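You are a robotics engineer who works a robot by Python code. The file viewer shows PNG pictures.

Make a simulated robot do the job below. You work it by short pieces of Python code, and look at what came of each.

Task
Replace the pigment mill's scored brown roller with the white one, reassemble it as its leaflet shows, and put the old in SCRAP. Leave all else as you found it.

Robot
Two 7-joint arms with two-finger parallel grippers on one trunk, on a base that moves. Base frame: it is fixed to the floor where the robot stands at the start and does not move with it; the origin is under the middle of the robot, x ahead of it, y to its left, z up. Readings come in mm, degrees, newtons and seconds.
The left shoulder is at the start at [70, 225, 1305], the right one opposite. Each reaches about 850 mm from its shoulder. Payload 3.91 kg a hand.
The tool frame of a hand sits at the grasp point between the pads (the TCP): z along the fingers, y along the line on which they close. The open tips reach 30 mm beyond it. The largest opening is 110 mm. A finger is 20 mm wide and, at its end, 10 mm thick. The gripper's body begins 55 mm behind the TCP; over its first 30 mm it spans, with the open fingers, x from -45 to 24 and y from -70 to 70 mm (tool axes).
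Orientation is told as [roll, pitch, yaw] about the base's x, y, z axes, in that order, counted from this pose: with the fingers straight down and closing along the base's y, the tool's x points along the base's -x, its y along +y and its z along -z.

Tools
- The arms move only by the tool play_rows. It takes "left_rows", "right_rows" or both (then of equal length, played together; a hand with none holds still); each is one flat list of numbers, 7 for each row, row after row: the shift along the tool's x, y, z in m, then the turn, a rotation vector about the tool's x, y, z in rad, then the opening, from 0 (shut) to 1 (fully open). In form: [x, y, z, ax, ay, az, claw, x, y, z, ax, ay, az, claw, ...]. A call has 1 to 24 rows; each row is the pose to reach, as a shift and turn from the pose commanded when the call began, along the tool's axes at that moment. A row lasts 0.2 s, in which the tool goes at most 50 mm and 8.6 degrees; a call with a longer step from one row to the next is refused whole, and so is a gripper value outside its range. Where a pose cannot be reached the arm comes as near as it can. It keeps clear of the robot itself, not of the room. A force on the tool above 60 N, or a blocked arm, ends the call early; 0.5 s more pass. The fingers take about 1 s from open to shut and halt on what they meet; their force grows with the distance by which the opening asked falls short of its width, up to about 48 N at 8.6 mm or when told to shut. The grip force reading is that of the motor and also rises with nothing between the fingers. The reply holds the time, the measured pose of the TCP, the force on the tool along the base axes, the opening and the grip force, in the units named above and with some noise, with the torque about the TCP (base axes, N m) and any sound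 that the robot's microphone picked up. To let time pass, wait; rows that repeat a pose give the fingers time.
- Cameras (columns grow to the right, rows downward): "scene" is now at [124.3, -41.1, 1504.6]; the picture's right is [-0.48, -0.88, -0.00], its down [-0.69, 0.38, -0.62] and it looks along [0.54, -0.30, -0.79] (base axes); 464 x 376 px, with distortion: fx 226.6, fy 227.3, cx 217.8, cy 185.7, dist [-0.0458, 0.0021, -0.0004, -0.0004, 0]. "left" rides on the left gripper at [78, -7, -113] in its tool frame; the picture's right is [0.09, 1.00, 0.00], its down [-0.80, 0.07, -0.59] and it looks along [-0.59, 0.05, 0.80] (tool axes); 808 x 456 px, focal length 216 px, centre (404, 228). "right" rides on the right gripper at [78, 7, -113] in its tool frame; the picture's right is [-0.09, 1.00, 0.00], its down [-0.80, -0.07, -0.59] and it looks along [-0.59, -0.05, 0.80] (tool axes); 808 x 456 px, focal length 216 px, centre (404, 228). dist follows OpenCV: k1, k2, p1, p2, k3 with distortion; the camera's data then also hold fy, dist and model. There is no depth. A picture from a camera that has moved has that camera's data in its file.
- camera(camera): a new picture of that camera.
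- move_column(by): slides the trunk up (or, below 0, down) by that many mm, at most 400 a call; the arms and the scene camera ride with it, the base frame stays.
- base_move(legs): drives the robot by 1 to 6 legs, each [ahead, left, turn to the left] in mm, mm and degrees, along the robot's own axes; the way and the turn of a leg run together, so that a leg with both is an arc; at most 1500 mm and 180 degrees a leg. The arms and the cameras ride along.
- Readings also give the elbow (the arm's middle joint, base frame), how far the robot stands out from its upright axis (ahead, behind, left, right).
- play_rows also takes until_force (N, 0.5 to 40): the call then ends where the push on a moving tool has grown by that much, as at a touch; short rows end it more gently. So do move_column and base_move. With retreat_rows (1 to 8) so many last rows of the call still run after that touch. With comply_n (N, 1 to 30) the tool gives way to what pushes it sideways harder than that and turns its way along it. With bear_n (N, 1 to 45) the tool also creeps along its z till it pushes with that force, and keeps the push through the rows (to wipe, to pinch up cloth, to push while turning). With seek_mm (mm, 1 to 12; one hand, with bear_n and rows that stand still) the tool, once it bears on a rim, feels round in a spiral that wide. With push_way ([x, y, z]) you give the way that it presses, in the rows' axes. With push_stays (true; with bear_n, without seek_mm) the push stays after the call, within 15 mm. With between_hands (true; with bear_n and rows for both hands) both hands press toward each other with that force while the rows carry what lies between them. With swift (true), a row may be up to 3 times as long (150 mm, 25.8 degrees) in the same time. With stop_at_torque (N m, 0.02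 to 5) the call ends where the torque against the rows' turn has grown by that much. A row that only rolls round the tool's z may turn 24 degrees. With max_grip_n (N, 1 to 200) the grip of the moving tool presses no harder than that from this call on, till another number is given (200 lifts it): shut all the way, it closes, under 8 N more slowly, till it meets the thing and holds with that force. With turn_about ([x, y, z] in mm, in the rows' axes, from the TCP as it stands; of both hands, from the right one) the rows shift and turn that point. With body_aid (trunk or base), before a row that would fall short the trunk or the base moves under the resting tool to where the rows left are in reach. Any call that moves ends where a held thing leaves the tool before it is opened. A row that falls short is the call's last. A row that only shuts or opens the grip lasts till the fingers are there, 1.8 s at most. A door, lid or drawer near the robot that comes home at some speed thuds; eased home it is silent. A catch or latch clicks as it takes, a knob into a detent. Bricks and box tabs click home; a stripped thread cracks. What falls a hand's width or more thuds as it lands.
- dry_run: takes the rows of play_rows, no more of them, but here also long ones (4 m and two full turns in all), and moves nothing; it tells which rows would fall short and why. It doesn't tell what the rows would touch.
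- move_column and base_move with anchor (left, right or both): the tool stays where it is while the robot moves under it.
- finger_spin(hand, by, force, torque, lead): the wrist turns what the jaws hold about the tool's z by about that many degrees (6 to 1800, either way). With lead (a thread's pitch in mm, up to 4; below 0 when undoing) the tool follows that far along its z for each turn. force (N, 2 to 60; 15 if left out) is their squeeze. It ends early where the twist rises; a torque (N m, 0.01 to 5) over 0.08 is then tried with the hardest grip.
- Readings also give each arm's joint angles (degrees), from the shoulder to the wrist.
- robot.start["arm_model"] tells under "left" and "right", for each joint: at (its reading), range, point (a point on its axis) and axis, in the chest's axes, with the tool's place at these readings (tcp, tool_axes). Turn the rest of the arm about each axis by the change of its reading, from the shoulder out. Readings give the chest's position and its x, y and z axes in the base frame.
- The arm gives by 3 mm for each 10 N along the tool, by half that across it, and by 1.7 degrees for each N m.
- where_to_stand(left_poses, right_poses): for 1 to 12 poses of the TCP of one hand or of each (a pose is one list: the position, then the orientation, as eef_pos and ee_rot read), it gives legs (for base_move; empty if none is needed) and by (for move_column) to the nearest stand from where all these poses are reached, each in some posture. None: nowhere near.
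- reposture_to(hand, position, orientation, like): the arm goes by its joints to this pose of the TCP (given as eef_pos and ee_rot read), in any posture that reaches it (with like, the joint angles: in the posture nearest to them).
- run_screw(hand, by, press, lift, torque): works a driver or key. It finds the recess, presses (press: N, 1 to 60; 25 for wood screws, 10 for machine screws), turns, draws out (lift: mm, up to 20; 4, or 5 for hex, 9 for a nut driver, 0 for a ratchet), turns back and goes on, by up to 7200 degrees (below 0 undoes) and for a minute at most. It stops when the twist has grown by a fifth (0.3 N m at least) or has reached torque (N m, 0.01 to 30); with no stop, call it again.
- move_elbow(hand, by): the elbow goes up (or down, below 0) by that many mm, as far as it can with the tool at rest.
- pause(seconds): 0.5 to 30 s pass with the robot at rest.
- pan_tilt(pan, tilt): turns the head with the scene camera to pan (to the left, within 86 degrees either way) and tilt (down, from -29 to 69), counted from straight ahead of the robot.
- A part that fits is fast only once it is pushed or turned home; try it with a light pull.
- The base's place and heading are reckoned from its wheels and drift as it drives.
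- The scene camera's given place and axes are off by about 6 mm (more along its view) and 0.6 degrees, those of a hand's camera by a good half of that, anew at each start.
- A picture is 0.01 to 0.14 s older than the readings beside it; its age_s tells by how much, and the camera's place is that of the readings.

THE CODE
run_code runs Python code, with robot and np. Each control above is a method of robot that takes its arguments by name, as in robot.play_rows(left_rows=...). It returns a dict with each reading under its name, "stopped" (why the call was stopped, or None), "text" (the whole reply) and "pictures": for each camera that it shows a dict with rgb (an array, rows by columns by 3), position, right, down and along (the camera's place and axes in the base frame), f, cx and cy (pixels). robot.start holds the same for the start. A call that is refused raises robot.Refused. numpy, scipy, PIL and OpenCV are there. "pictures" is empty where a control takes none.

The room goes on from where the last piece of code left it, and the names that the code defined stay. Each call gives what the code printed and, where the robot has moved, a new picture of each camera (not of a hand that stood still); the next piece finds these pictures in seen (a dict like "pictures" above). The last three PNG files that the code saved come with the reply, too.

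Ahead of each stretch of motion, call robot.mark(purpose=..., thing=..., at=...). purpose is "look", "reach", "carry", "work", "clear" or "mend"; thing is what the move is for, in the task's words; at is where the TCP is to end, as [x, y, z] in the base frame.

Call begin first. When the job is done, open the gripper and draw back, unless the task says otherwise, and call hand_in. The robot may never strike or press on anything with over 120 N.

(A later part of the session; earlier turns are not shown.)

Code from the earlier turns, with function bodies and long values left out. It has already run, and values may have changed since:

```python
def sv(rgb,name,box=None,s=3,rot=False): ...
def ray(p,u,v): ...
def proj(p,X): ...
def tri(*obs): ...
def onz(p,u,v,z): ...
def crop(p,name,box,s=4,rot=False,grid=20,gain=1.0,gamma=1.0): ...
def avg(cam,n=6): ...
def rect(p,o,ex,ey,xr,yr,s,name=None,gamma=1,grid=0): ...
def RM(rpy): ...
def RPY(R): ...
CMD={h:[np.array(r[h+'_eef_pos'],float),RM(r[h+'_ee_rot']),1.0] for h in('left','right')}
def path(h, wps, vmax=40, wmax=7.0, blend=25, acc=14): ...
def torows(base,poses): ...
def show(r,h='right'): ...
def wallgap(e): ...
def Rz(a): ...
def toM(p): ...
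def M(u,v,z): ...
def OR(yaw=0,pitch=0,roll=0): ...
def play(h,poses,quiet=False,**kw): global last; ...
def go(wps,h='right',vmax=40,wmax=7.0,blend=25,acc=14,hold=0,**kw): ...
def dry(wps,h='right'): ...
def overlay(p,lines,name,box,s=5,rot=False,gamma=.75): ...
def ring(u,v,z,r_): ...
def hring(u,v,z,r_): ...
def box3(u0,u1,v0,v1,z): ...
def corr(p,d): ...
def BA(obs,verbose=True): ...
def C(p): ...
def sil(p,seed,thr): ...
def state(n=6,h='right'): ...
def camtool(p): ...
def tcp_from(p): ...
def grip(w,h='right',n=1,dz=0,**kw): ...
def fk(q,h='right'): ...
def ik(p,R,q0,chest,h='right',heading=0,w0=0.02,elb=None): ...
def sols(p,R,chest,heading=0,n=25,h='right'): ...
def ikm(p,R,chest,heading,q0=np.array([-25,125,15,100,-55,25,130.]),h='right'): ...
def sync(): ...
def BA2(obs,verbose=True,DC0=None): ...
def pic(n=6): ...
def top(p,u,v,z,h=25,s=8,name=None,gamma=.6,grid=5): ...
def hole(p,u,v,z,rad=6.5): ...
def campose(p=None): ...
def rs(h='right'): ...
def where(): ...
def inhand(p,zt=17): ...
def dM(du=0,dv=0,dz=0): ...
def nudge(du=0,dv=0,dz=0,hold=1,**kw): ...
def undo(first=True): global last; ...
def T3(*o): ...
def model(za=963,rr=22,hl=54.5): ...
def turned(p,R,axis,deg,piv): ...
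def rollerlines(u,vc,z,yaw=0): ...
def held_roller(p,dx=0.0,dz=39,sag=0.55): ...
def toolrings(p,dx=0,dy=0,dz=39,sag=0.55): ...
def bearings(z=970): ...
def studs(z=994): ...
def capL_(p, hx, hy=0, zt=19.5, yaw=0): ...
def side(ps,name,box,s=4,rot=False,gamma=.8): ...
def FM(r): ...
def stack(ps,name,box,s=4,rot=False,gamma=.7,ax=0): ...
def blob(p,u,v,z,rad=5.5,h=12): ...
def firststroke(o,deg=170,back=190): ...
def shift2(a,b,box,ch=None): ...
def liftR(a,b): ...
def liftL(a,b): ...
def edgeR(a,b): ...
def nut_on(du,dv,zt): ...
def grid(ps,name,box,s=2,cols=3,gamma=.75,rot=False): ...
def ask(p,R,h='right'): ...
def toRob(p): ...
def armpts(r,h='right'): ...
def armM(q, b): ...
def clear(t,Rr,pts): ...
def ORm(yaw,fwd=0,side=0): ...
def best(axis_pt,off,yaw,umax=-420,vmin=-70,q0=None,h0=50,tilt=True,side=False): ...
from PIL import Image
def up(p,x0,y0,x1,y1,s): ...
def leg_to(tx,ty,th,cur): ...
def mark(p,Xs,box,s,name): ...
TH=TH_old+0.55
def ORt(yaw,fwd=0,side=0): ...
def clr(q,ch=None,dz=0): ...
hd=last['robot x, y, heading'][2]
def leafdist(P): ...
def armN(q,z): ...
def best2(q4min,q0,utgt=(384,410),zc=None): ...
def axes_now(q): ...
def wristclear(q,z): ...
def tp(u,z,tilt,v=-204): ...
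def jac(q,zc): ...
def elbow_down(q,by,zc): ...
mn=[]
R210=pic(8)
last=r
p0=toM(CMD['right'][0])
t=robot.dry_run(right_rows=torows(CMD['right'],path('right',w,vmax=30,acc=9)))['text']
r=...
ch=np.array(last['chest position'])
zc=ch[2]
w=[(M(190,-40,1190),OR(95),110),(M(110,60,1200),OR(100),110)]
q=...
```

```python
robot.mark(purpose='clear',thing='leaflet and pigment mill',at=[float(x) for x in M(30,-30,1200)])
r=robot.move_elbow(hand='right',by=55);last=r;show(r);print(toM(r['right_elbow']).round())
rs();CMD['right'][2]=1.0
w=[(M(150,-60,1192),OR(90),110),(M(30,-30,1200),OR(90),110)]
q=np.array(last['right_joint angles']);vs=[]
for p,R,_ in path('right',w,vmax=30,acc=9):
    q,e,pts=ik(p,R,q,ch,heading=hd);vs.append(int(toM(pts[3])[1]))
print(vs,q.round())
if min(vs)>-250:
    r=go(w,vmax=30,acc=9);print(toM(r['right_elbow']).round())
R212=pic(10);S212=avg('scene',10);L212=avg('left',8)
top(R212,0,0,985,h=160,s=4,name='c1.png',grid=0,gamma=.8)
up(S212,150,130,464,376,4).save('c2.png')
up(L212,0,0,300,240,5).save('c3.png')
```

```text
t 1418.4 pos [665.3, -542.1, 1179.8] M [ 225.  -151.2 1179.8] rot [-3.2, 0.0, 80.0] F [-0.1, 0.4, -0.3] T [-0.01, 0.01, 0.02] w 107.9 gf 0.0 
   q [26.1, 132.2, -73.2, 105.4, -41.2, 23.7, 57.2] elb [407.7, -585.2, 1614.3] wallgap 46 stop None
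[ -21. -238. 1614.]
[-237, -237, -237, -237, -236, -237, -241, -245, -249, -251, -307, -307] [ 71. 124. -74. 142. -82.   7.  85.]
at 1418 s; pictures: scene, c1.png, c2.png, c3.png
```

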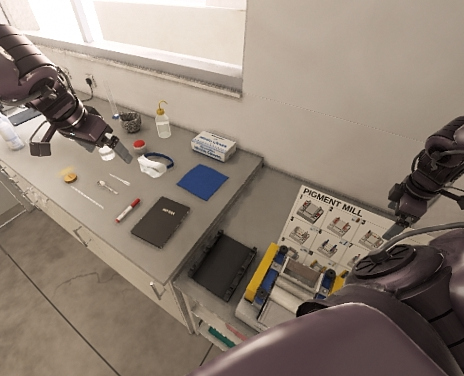

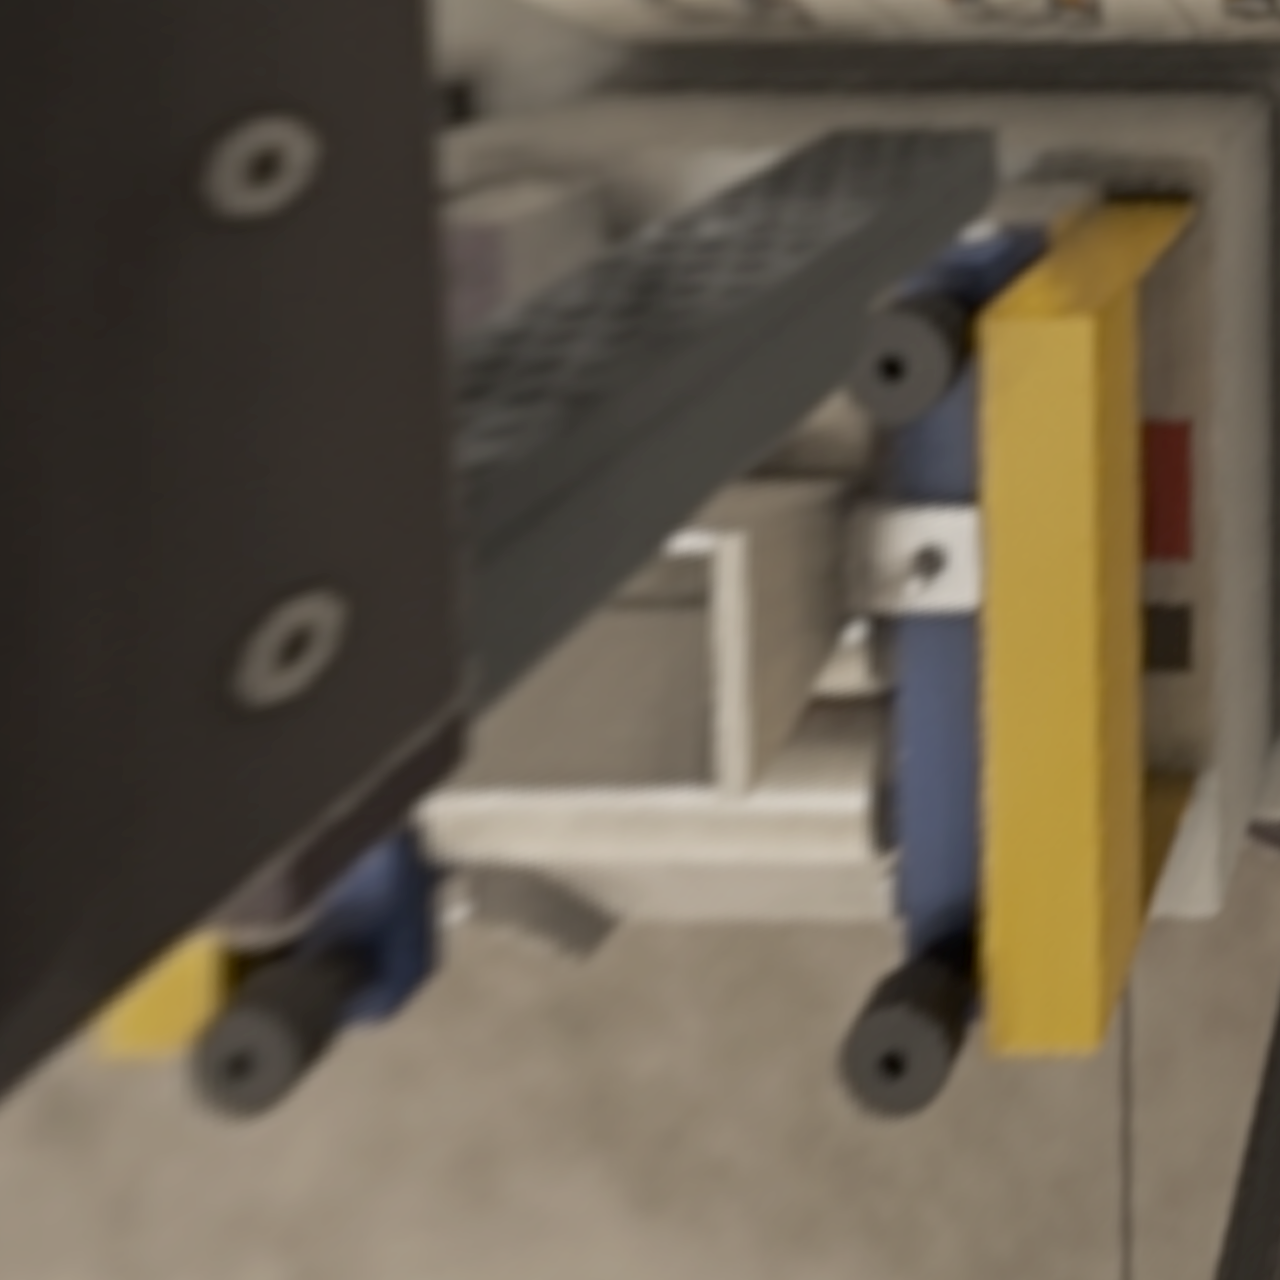

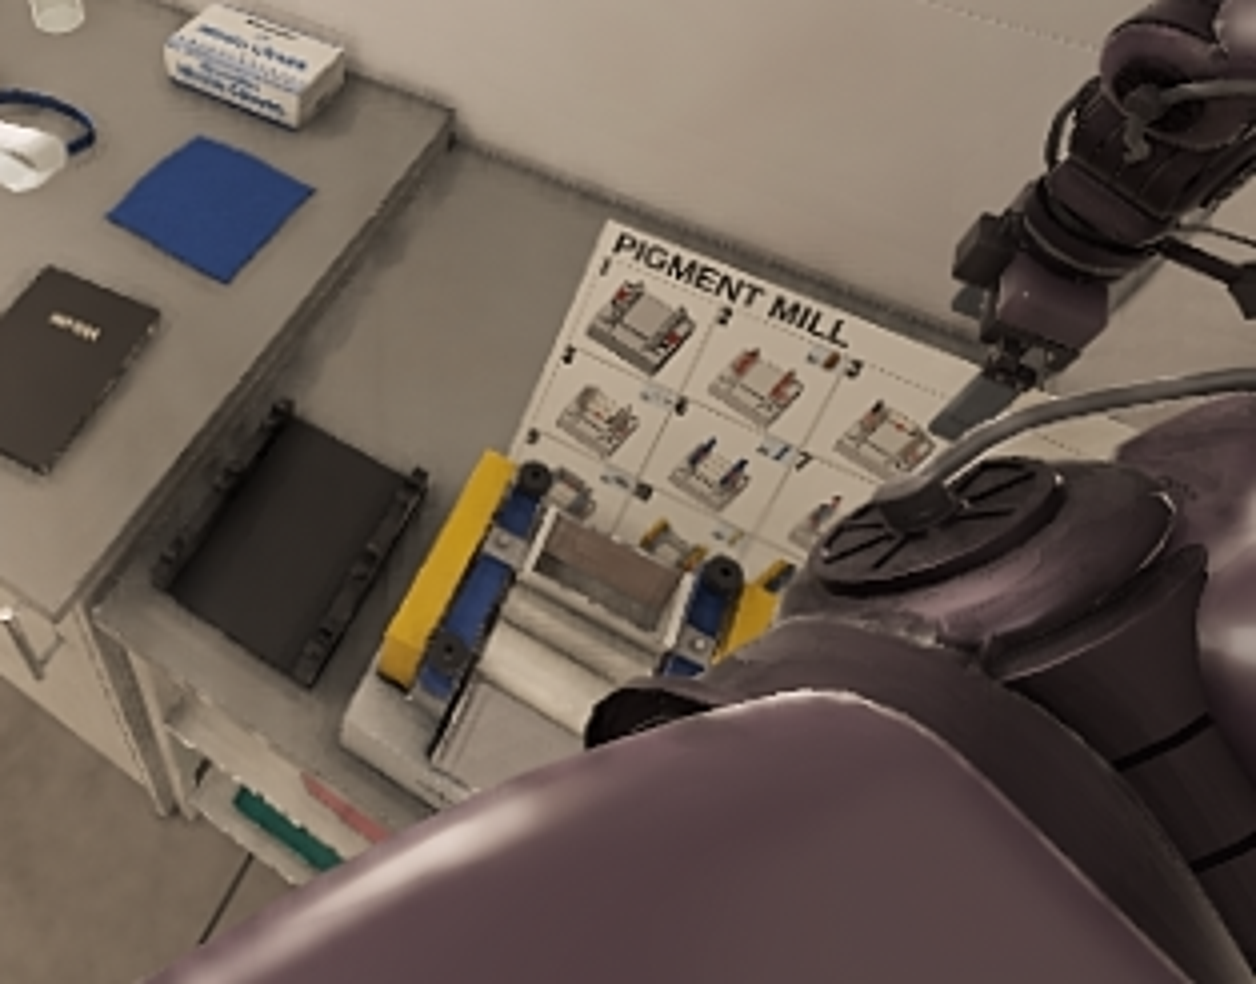

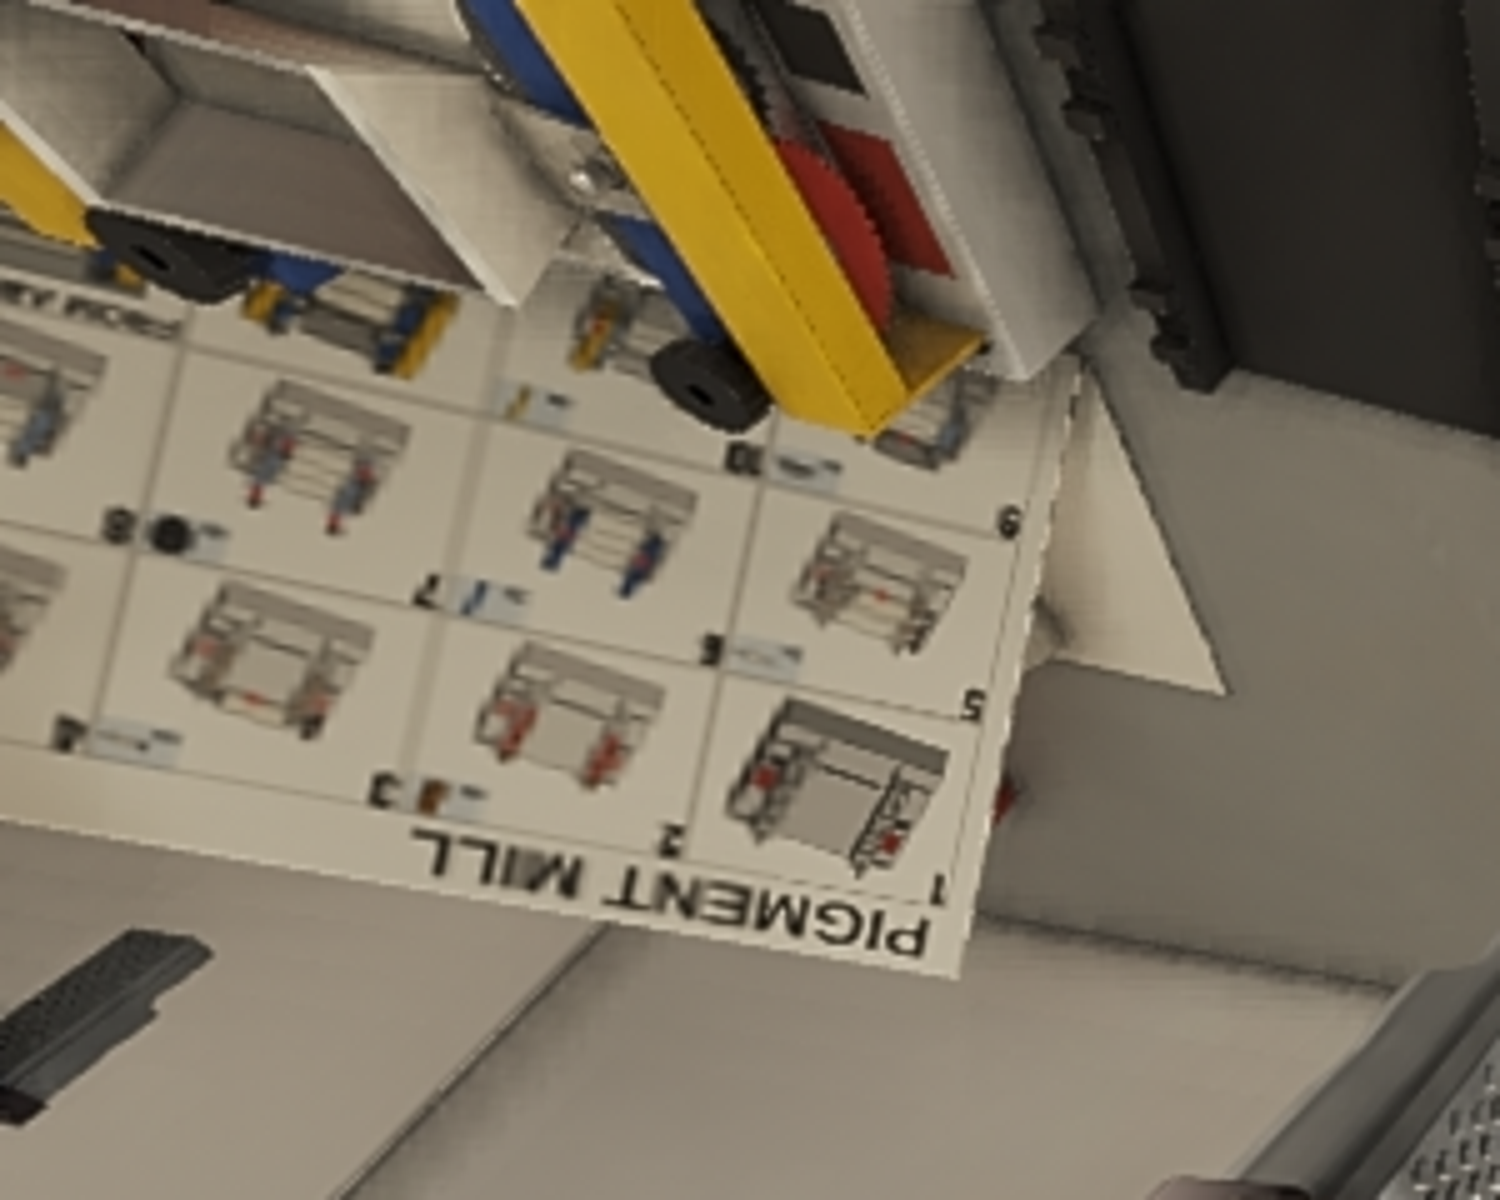

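```python
w=[(M(180,-40,1195),OR(92),110),(M(120,70,1200),OR(95),110)]
q=np.array(last['right_joint angles']);vs=[]
for p,R,_ in path('right',w,vmax=32,acc=9,blend=50):
    q,e,pts=ik(p,R,q,ch,heading=hd);vs.append(int(toM(pts[3])[1]))
print(vs,q.round())
if min(vs)>-245:
    robot.mark(purpose='clear',thing='leaflet and pigment mill',at=[float(x) for x in M(120,70,1200)])
    r=go(w,vmax=32,acc=9,blend=50);print(toM(r['right_elbow']).round())
R213=pic(10);S213=avg('scene',10)
up(S213,0,0,464,376,3).save('c1.png')
Image.fromarray(R213['rgb']).resize((1616,912),Image.BICUBIC).save('c2.png')
```

```text
[-236, -235, -232, -228, -224, -219, -213, -205, -197, -191, -189] [ 10. 115. -25. 119. -66.  15.  84.]
t 1420.9 pos [602.2, -304.6, 1198.5] M [ 122.    71.9 1198.5] rot [0.0, 0.1, 85.2] F [0.7, -0.8, 0.7] T [-0.03, -0.05, -0.01] w 107.9 gf 0.0 
   q [11.5, 116.2, -25.7, 120.0, -65.9, 15.7, 84.6] elb [477.7, -547.1, 1568.8] wallgap 97 stop None
   >> right joints allow a turn about the tool's z of: [90.0, -270.0]
[  41. -188. 1569.]
at 1421 s; pictures: scene, right, c1.png, c2.png
```

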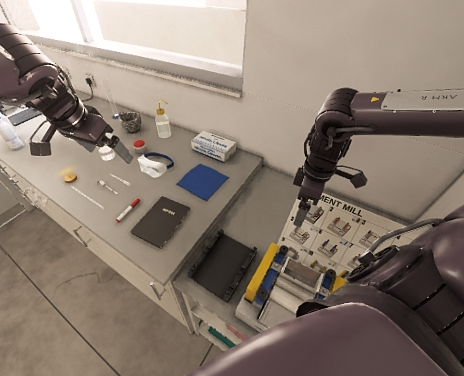

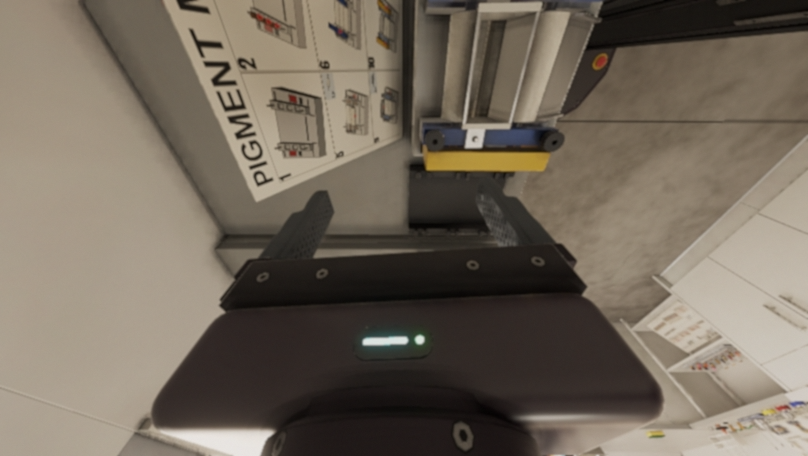

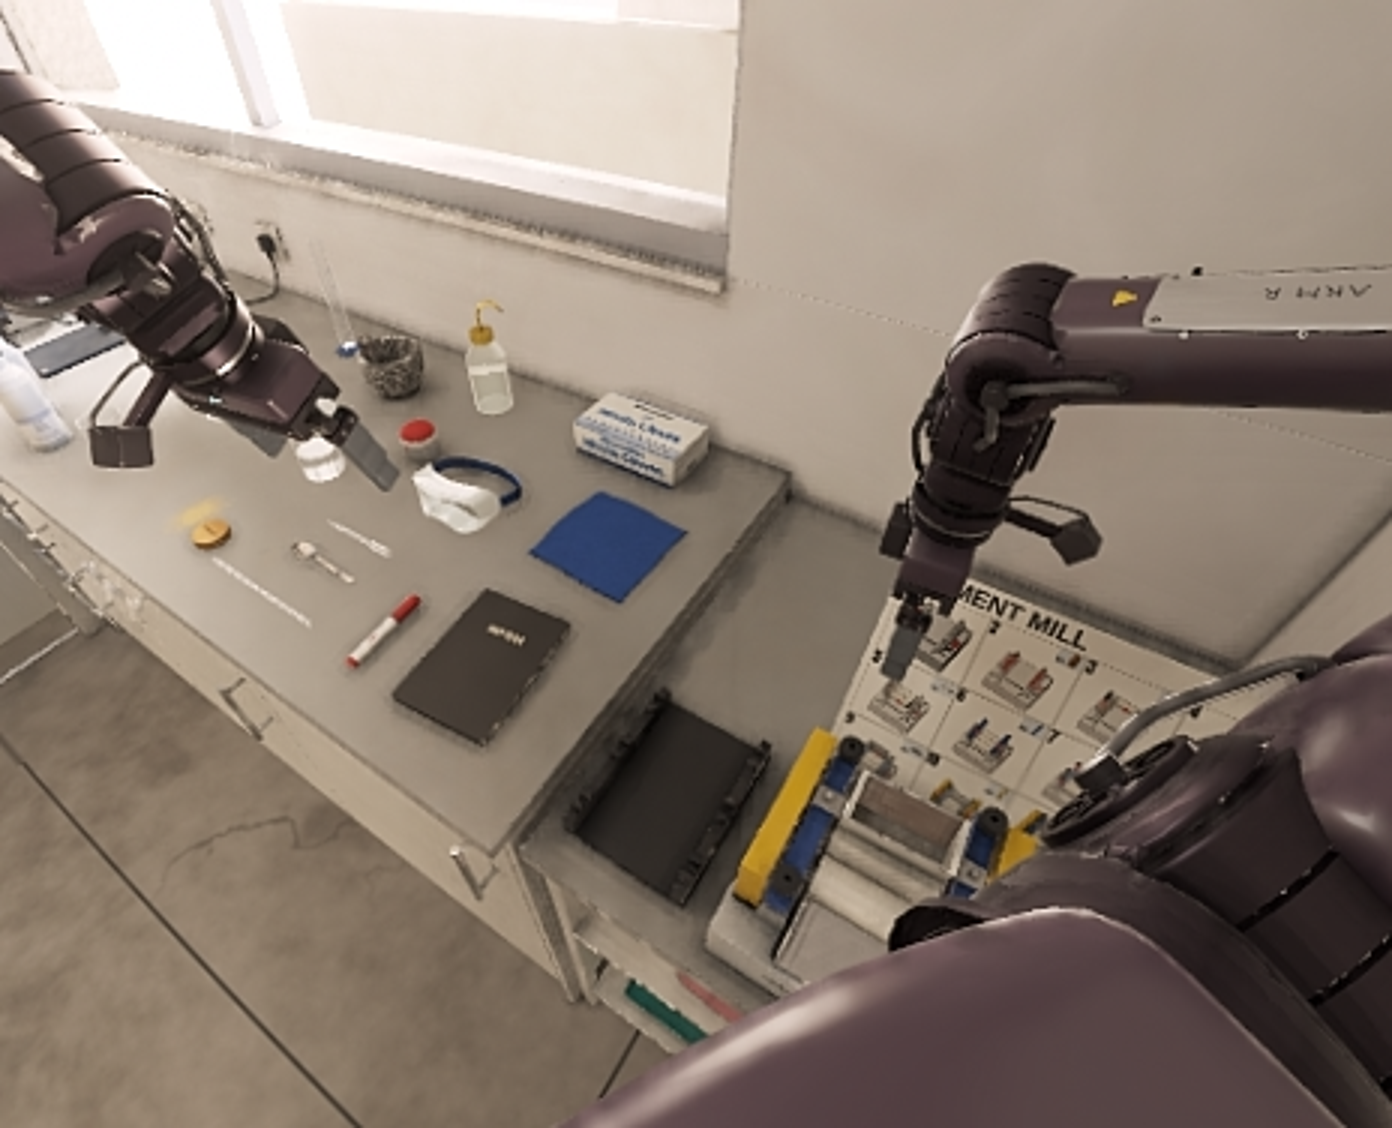

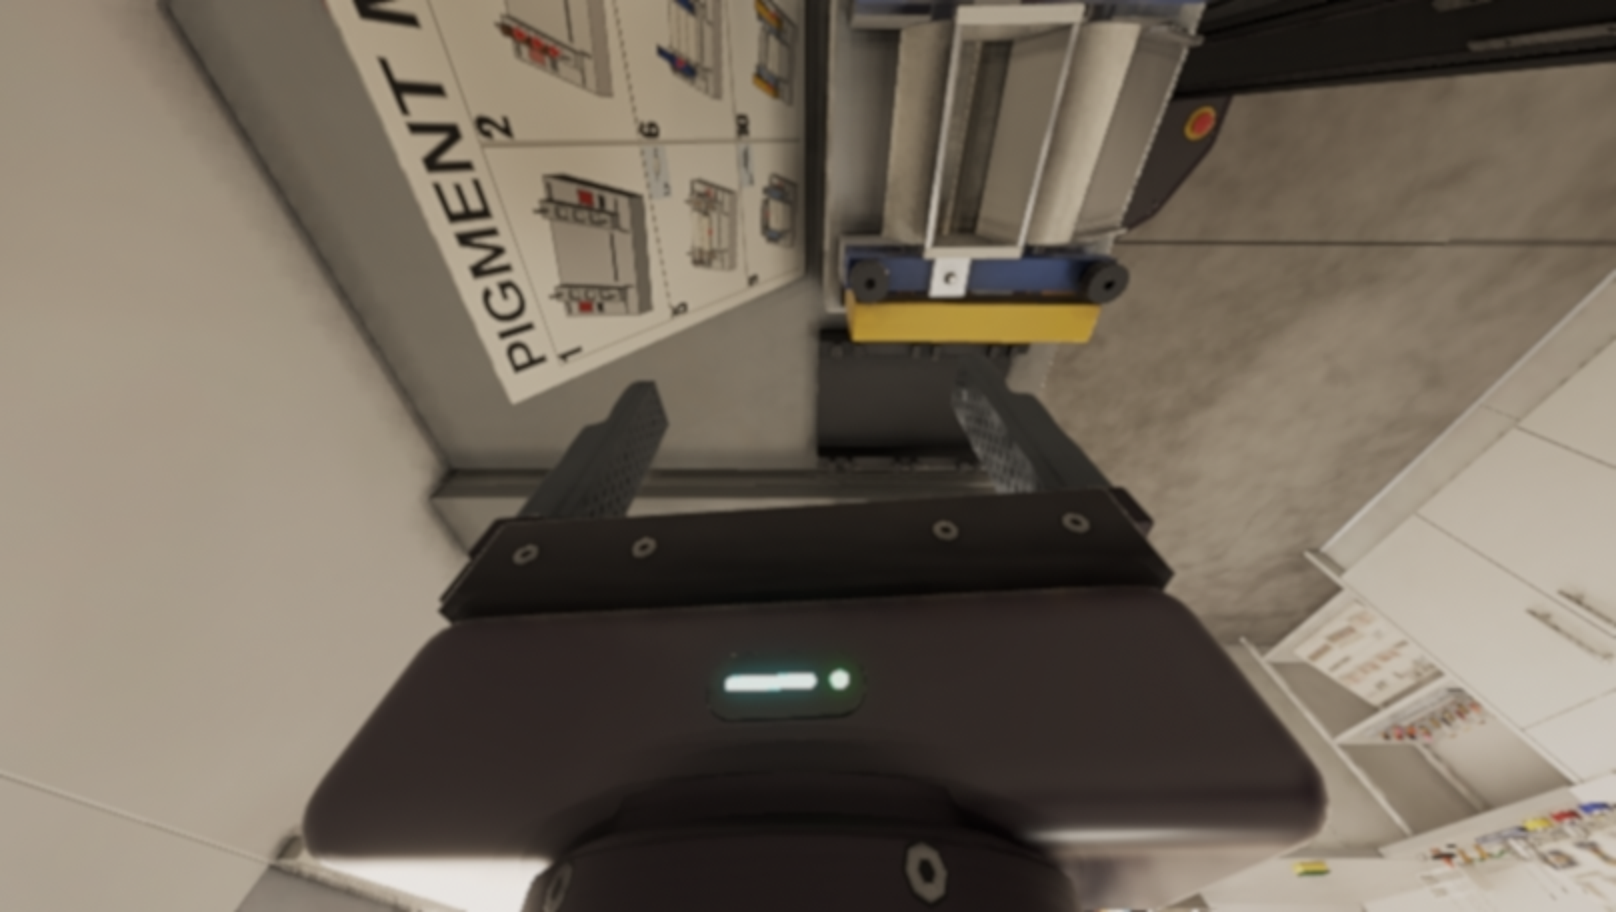

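Request:
hand_in()

```text
Handed in.
```

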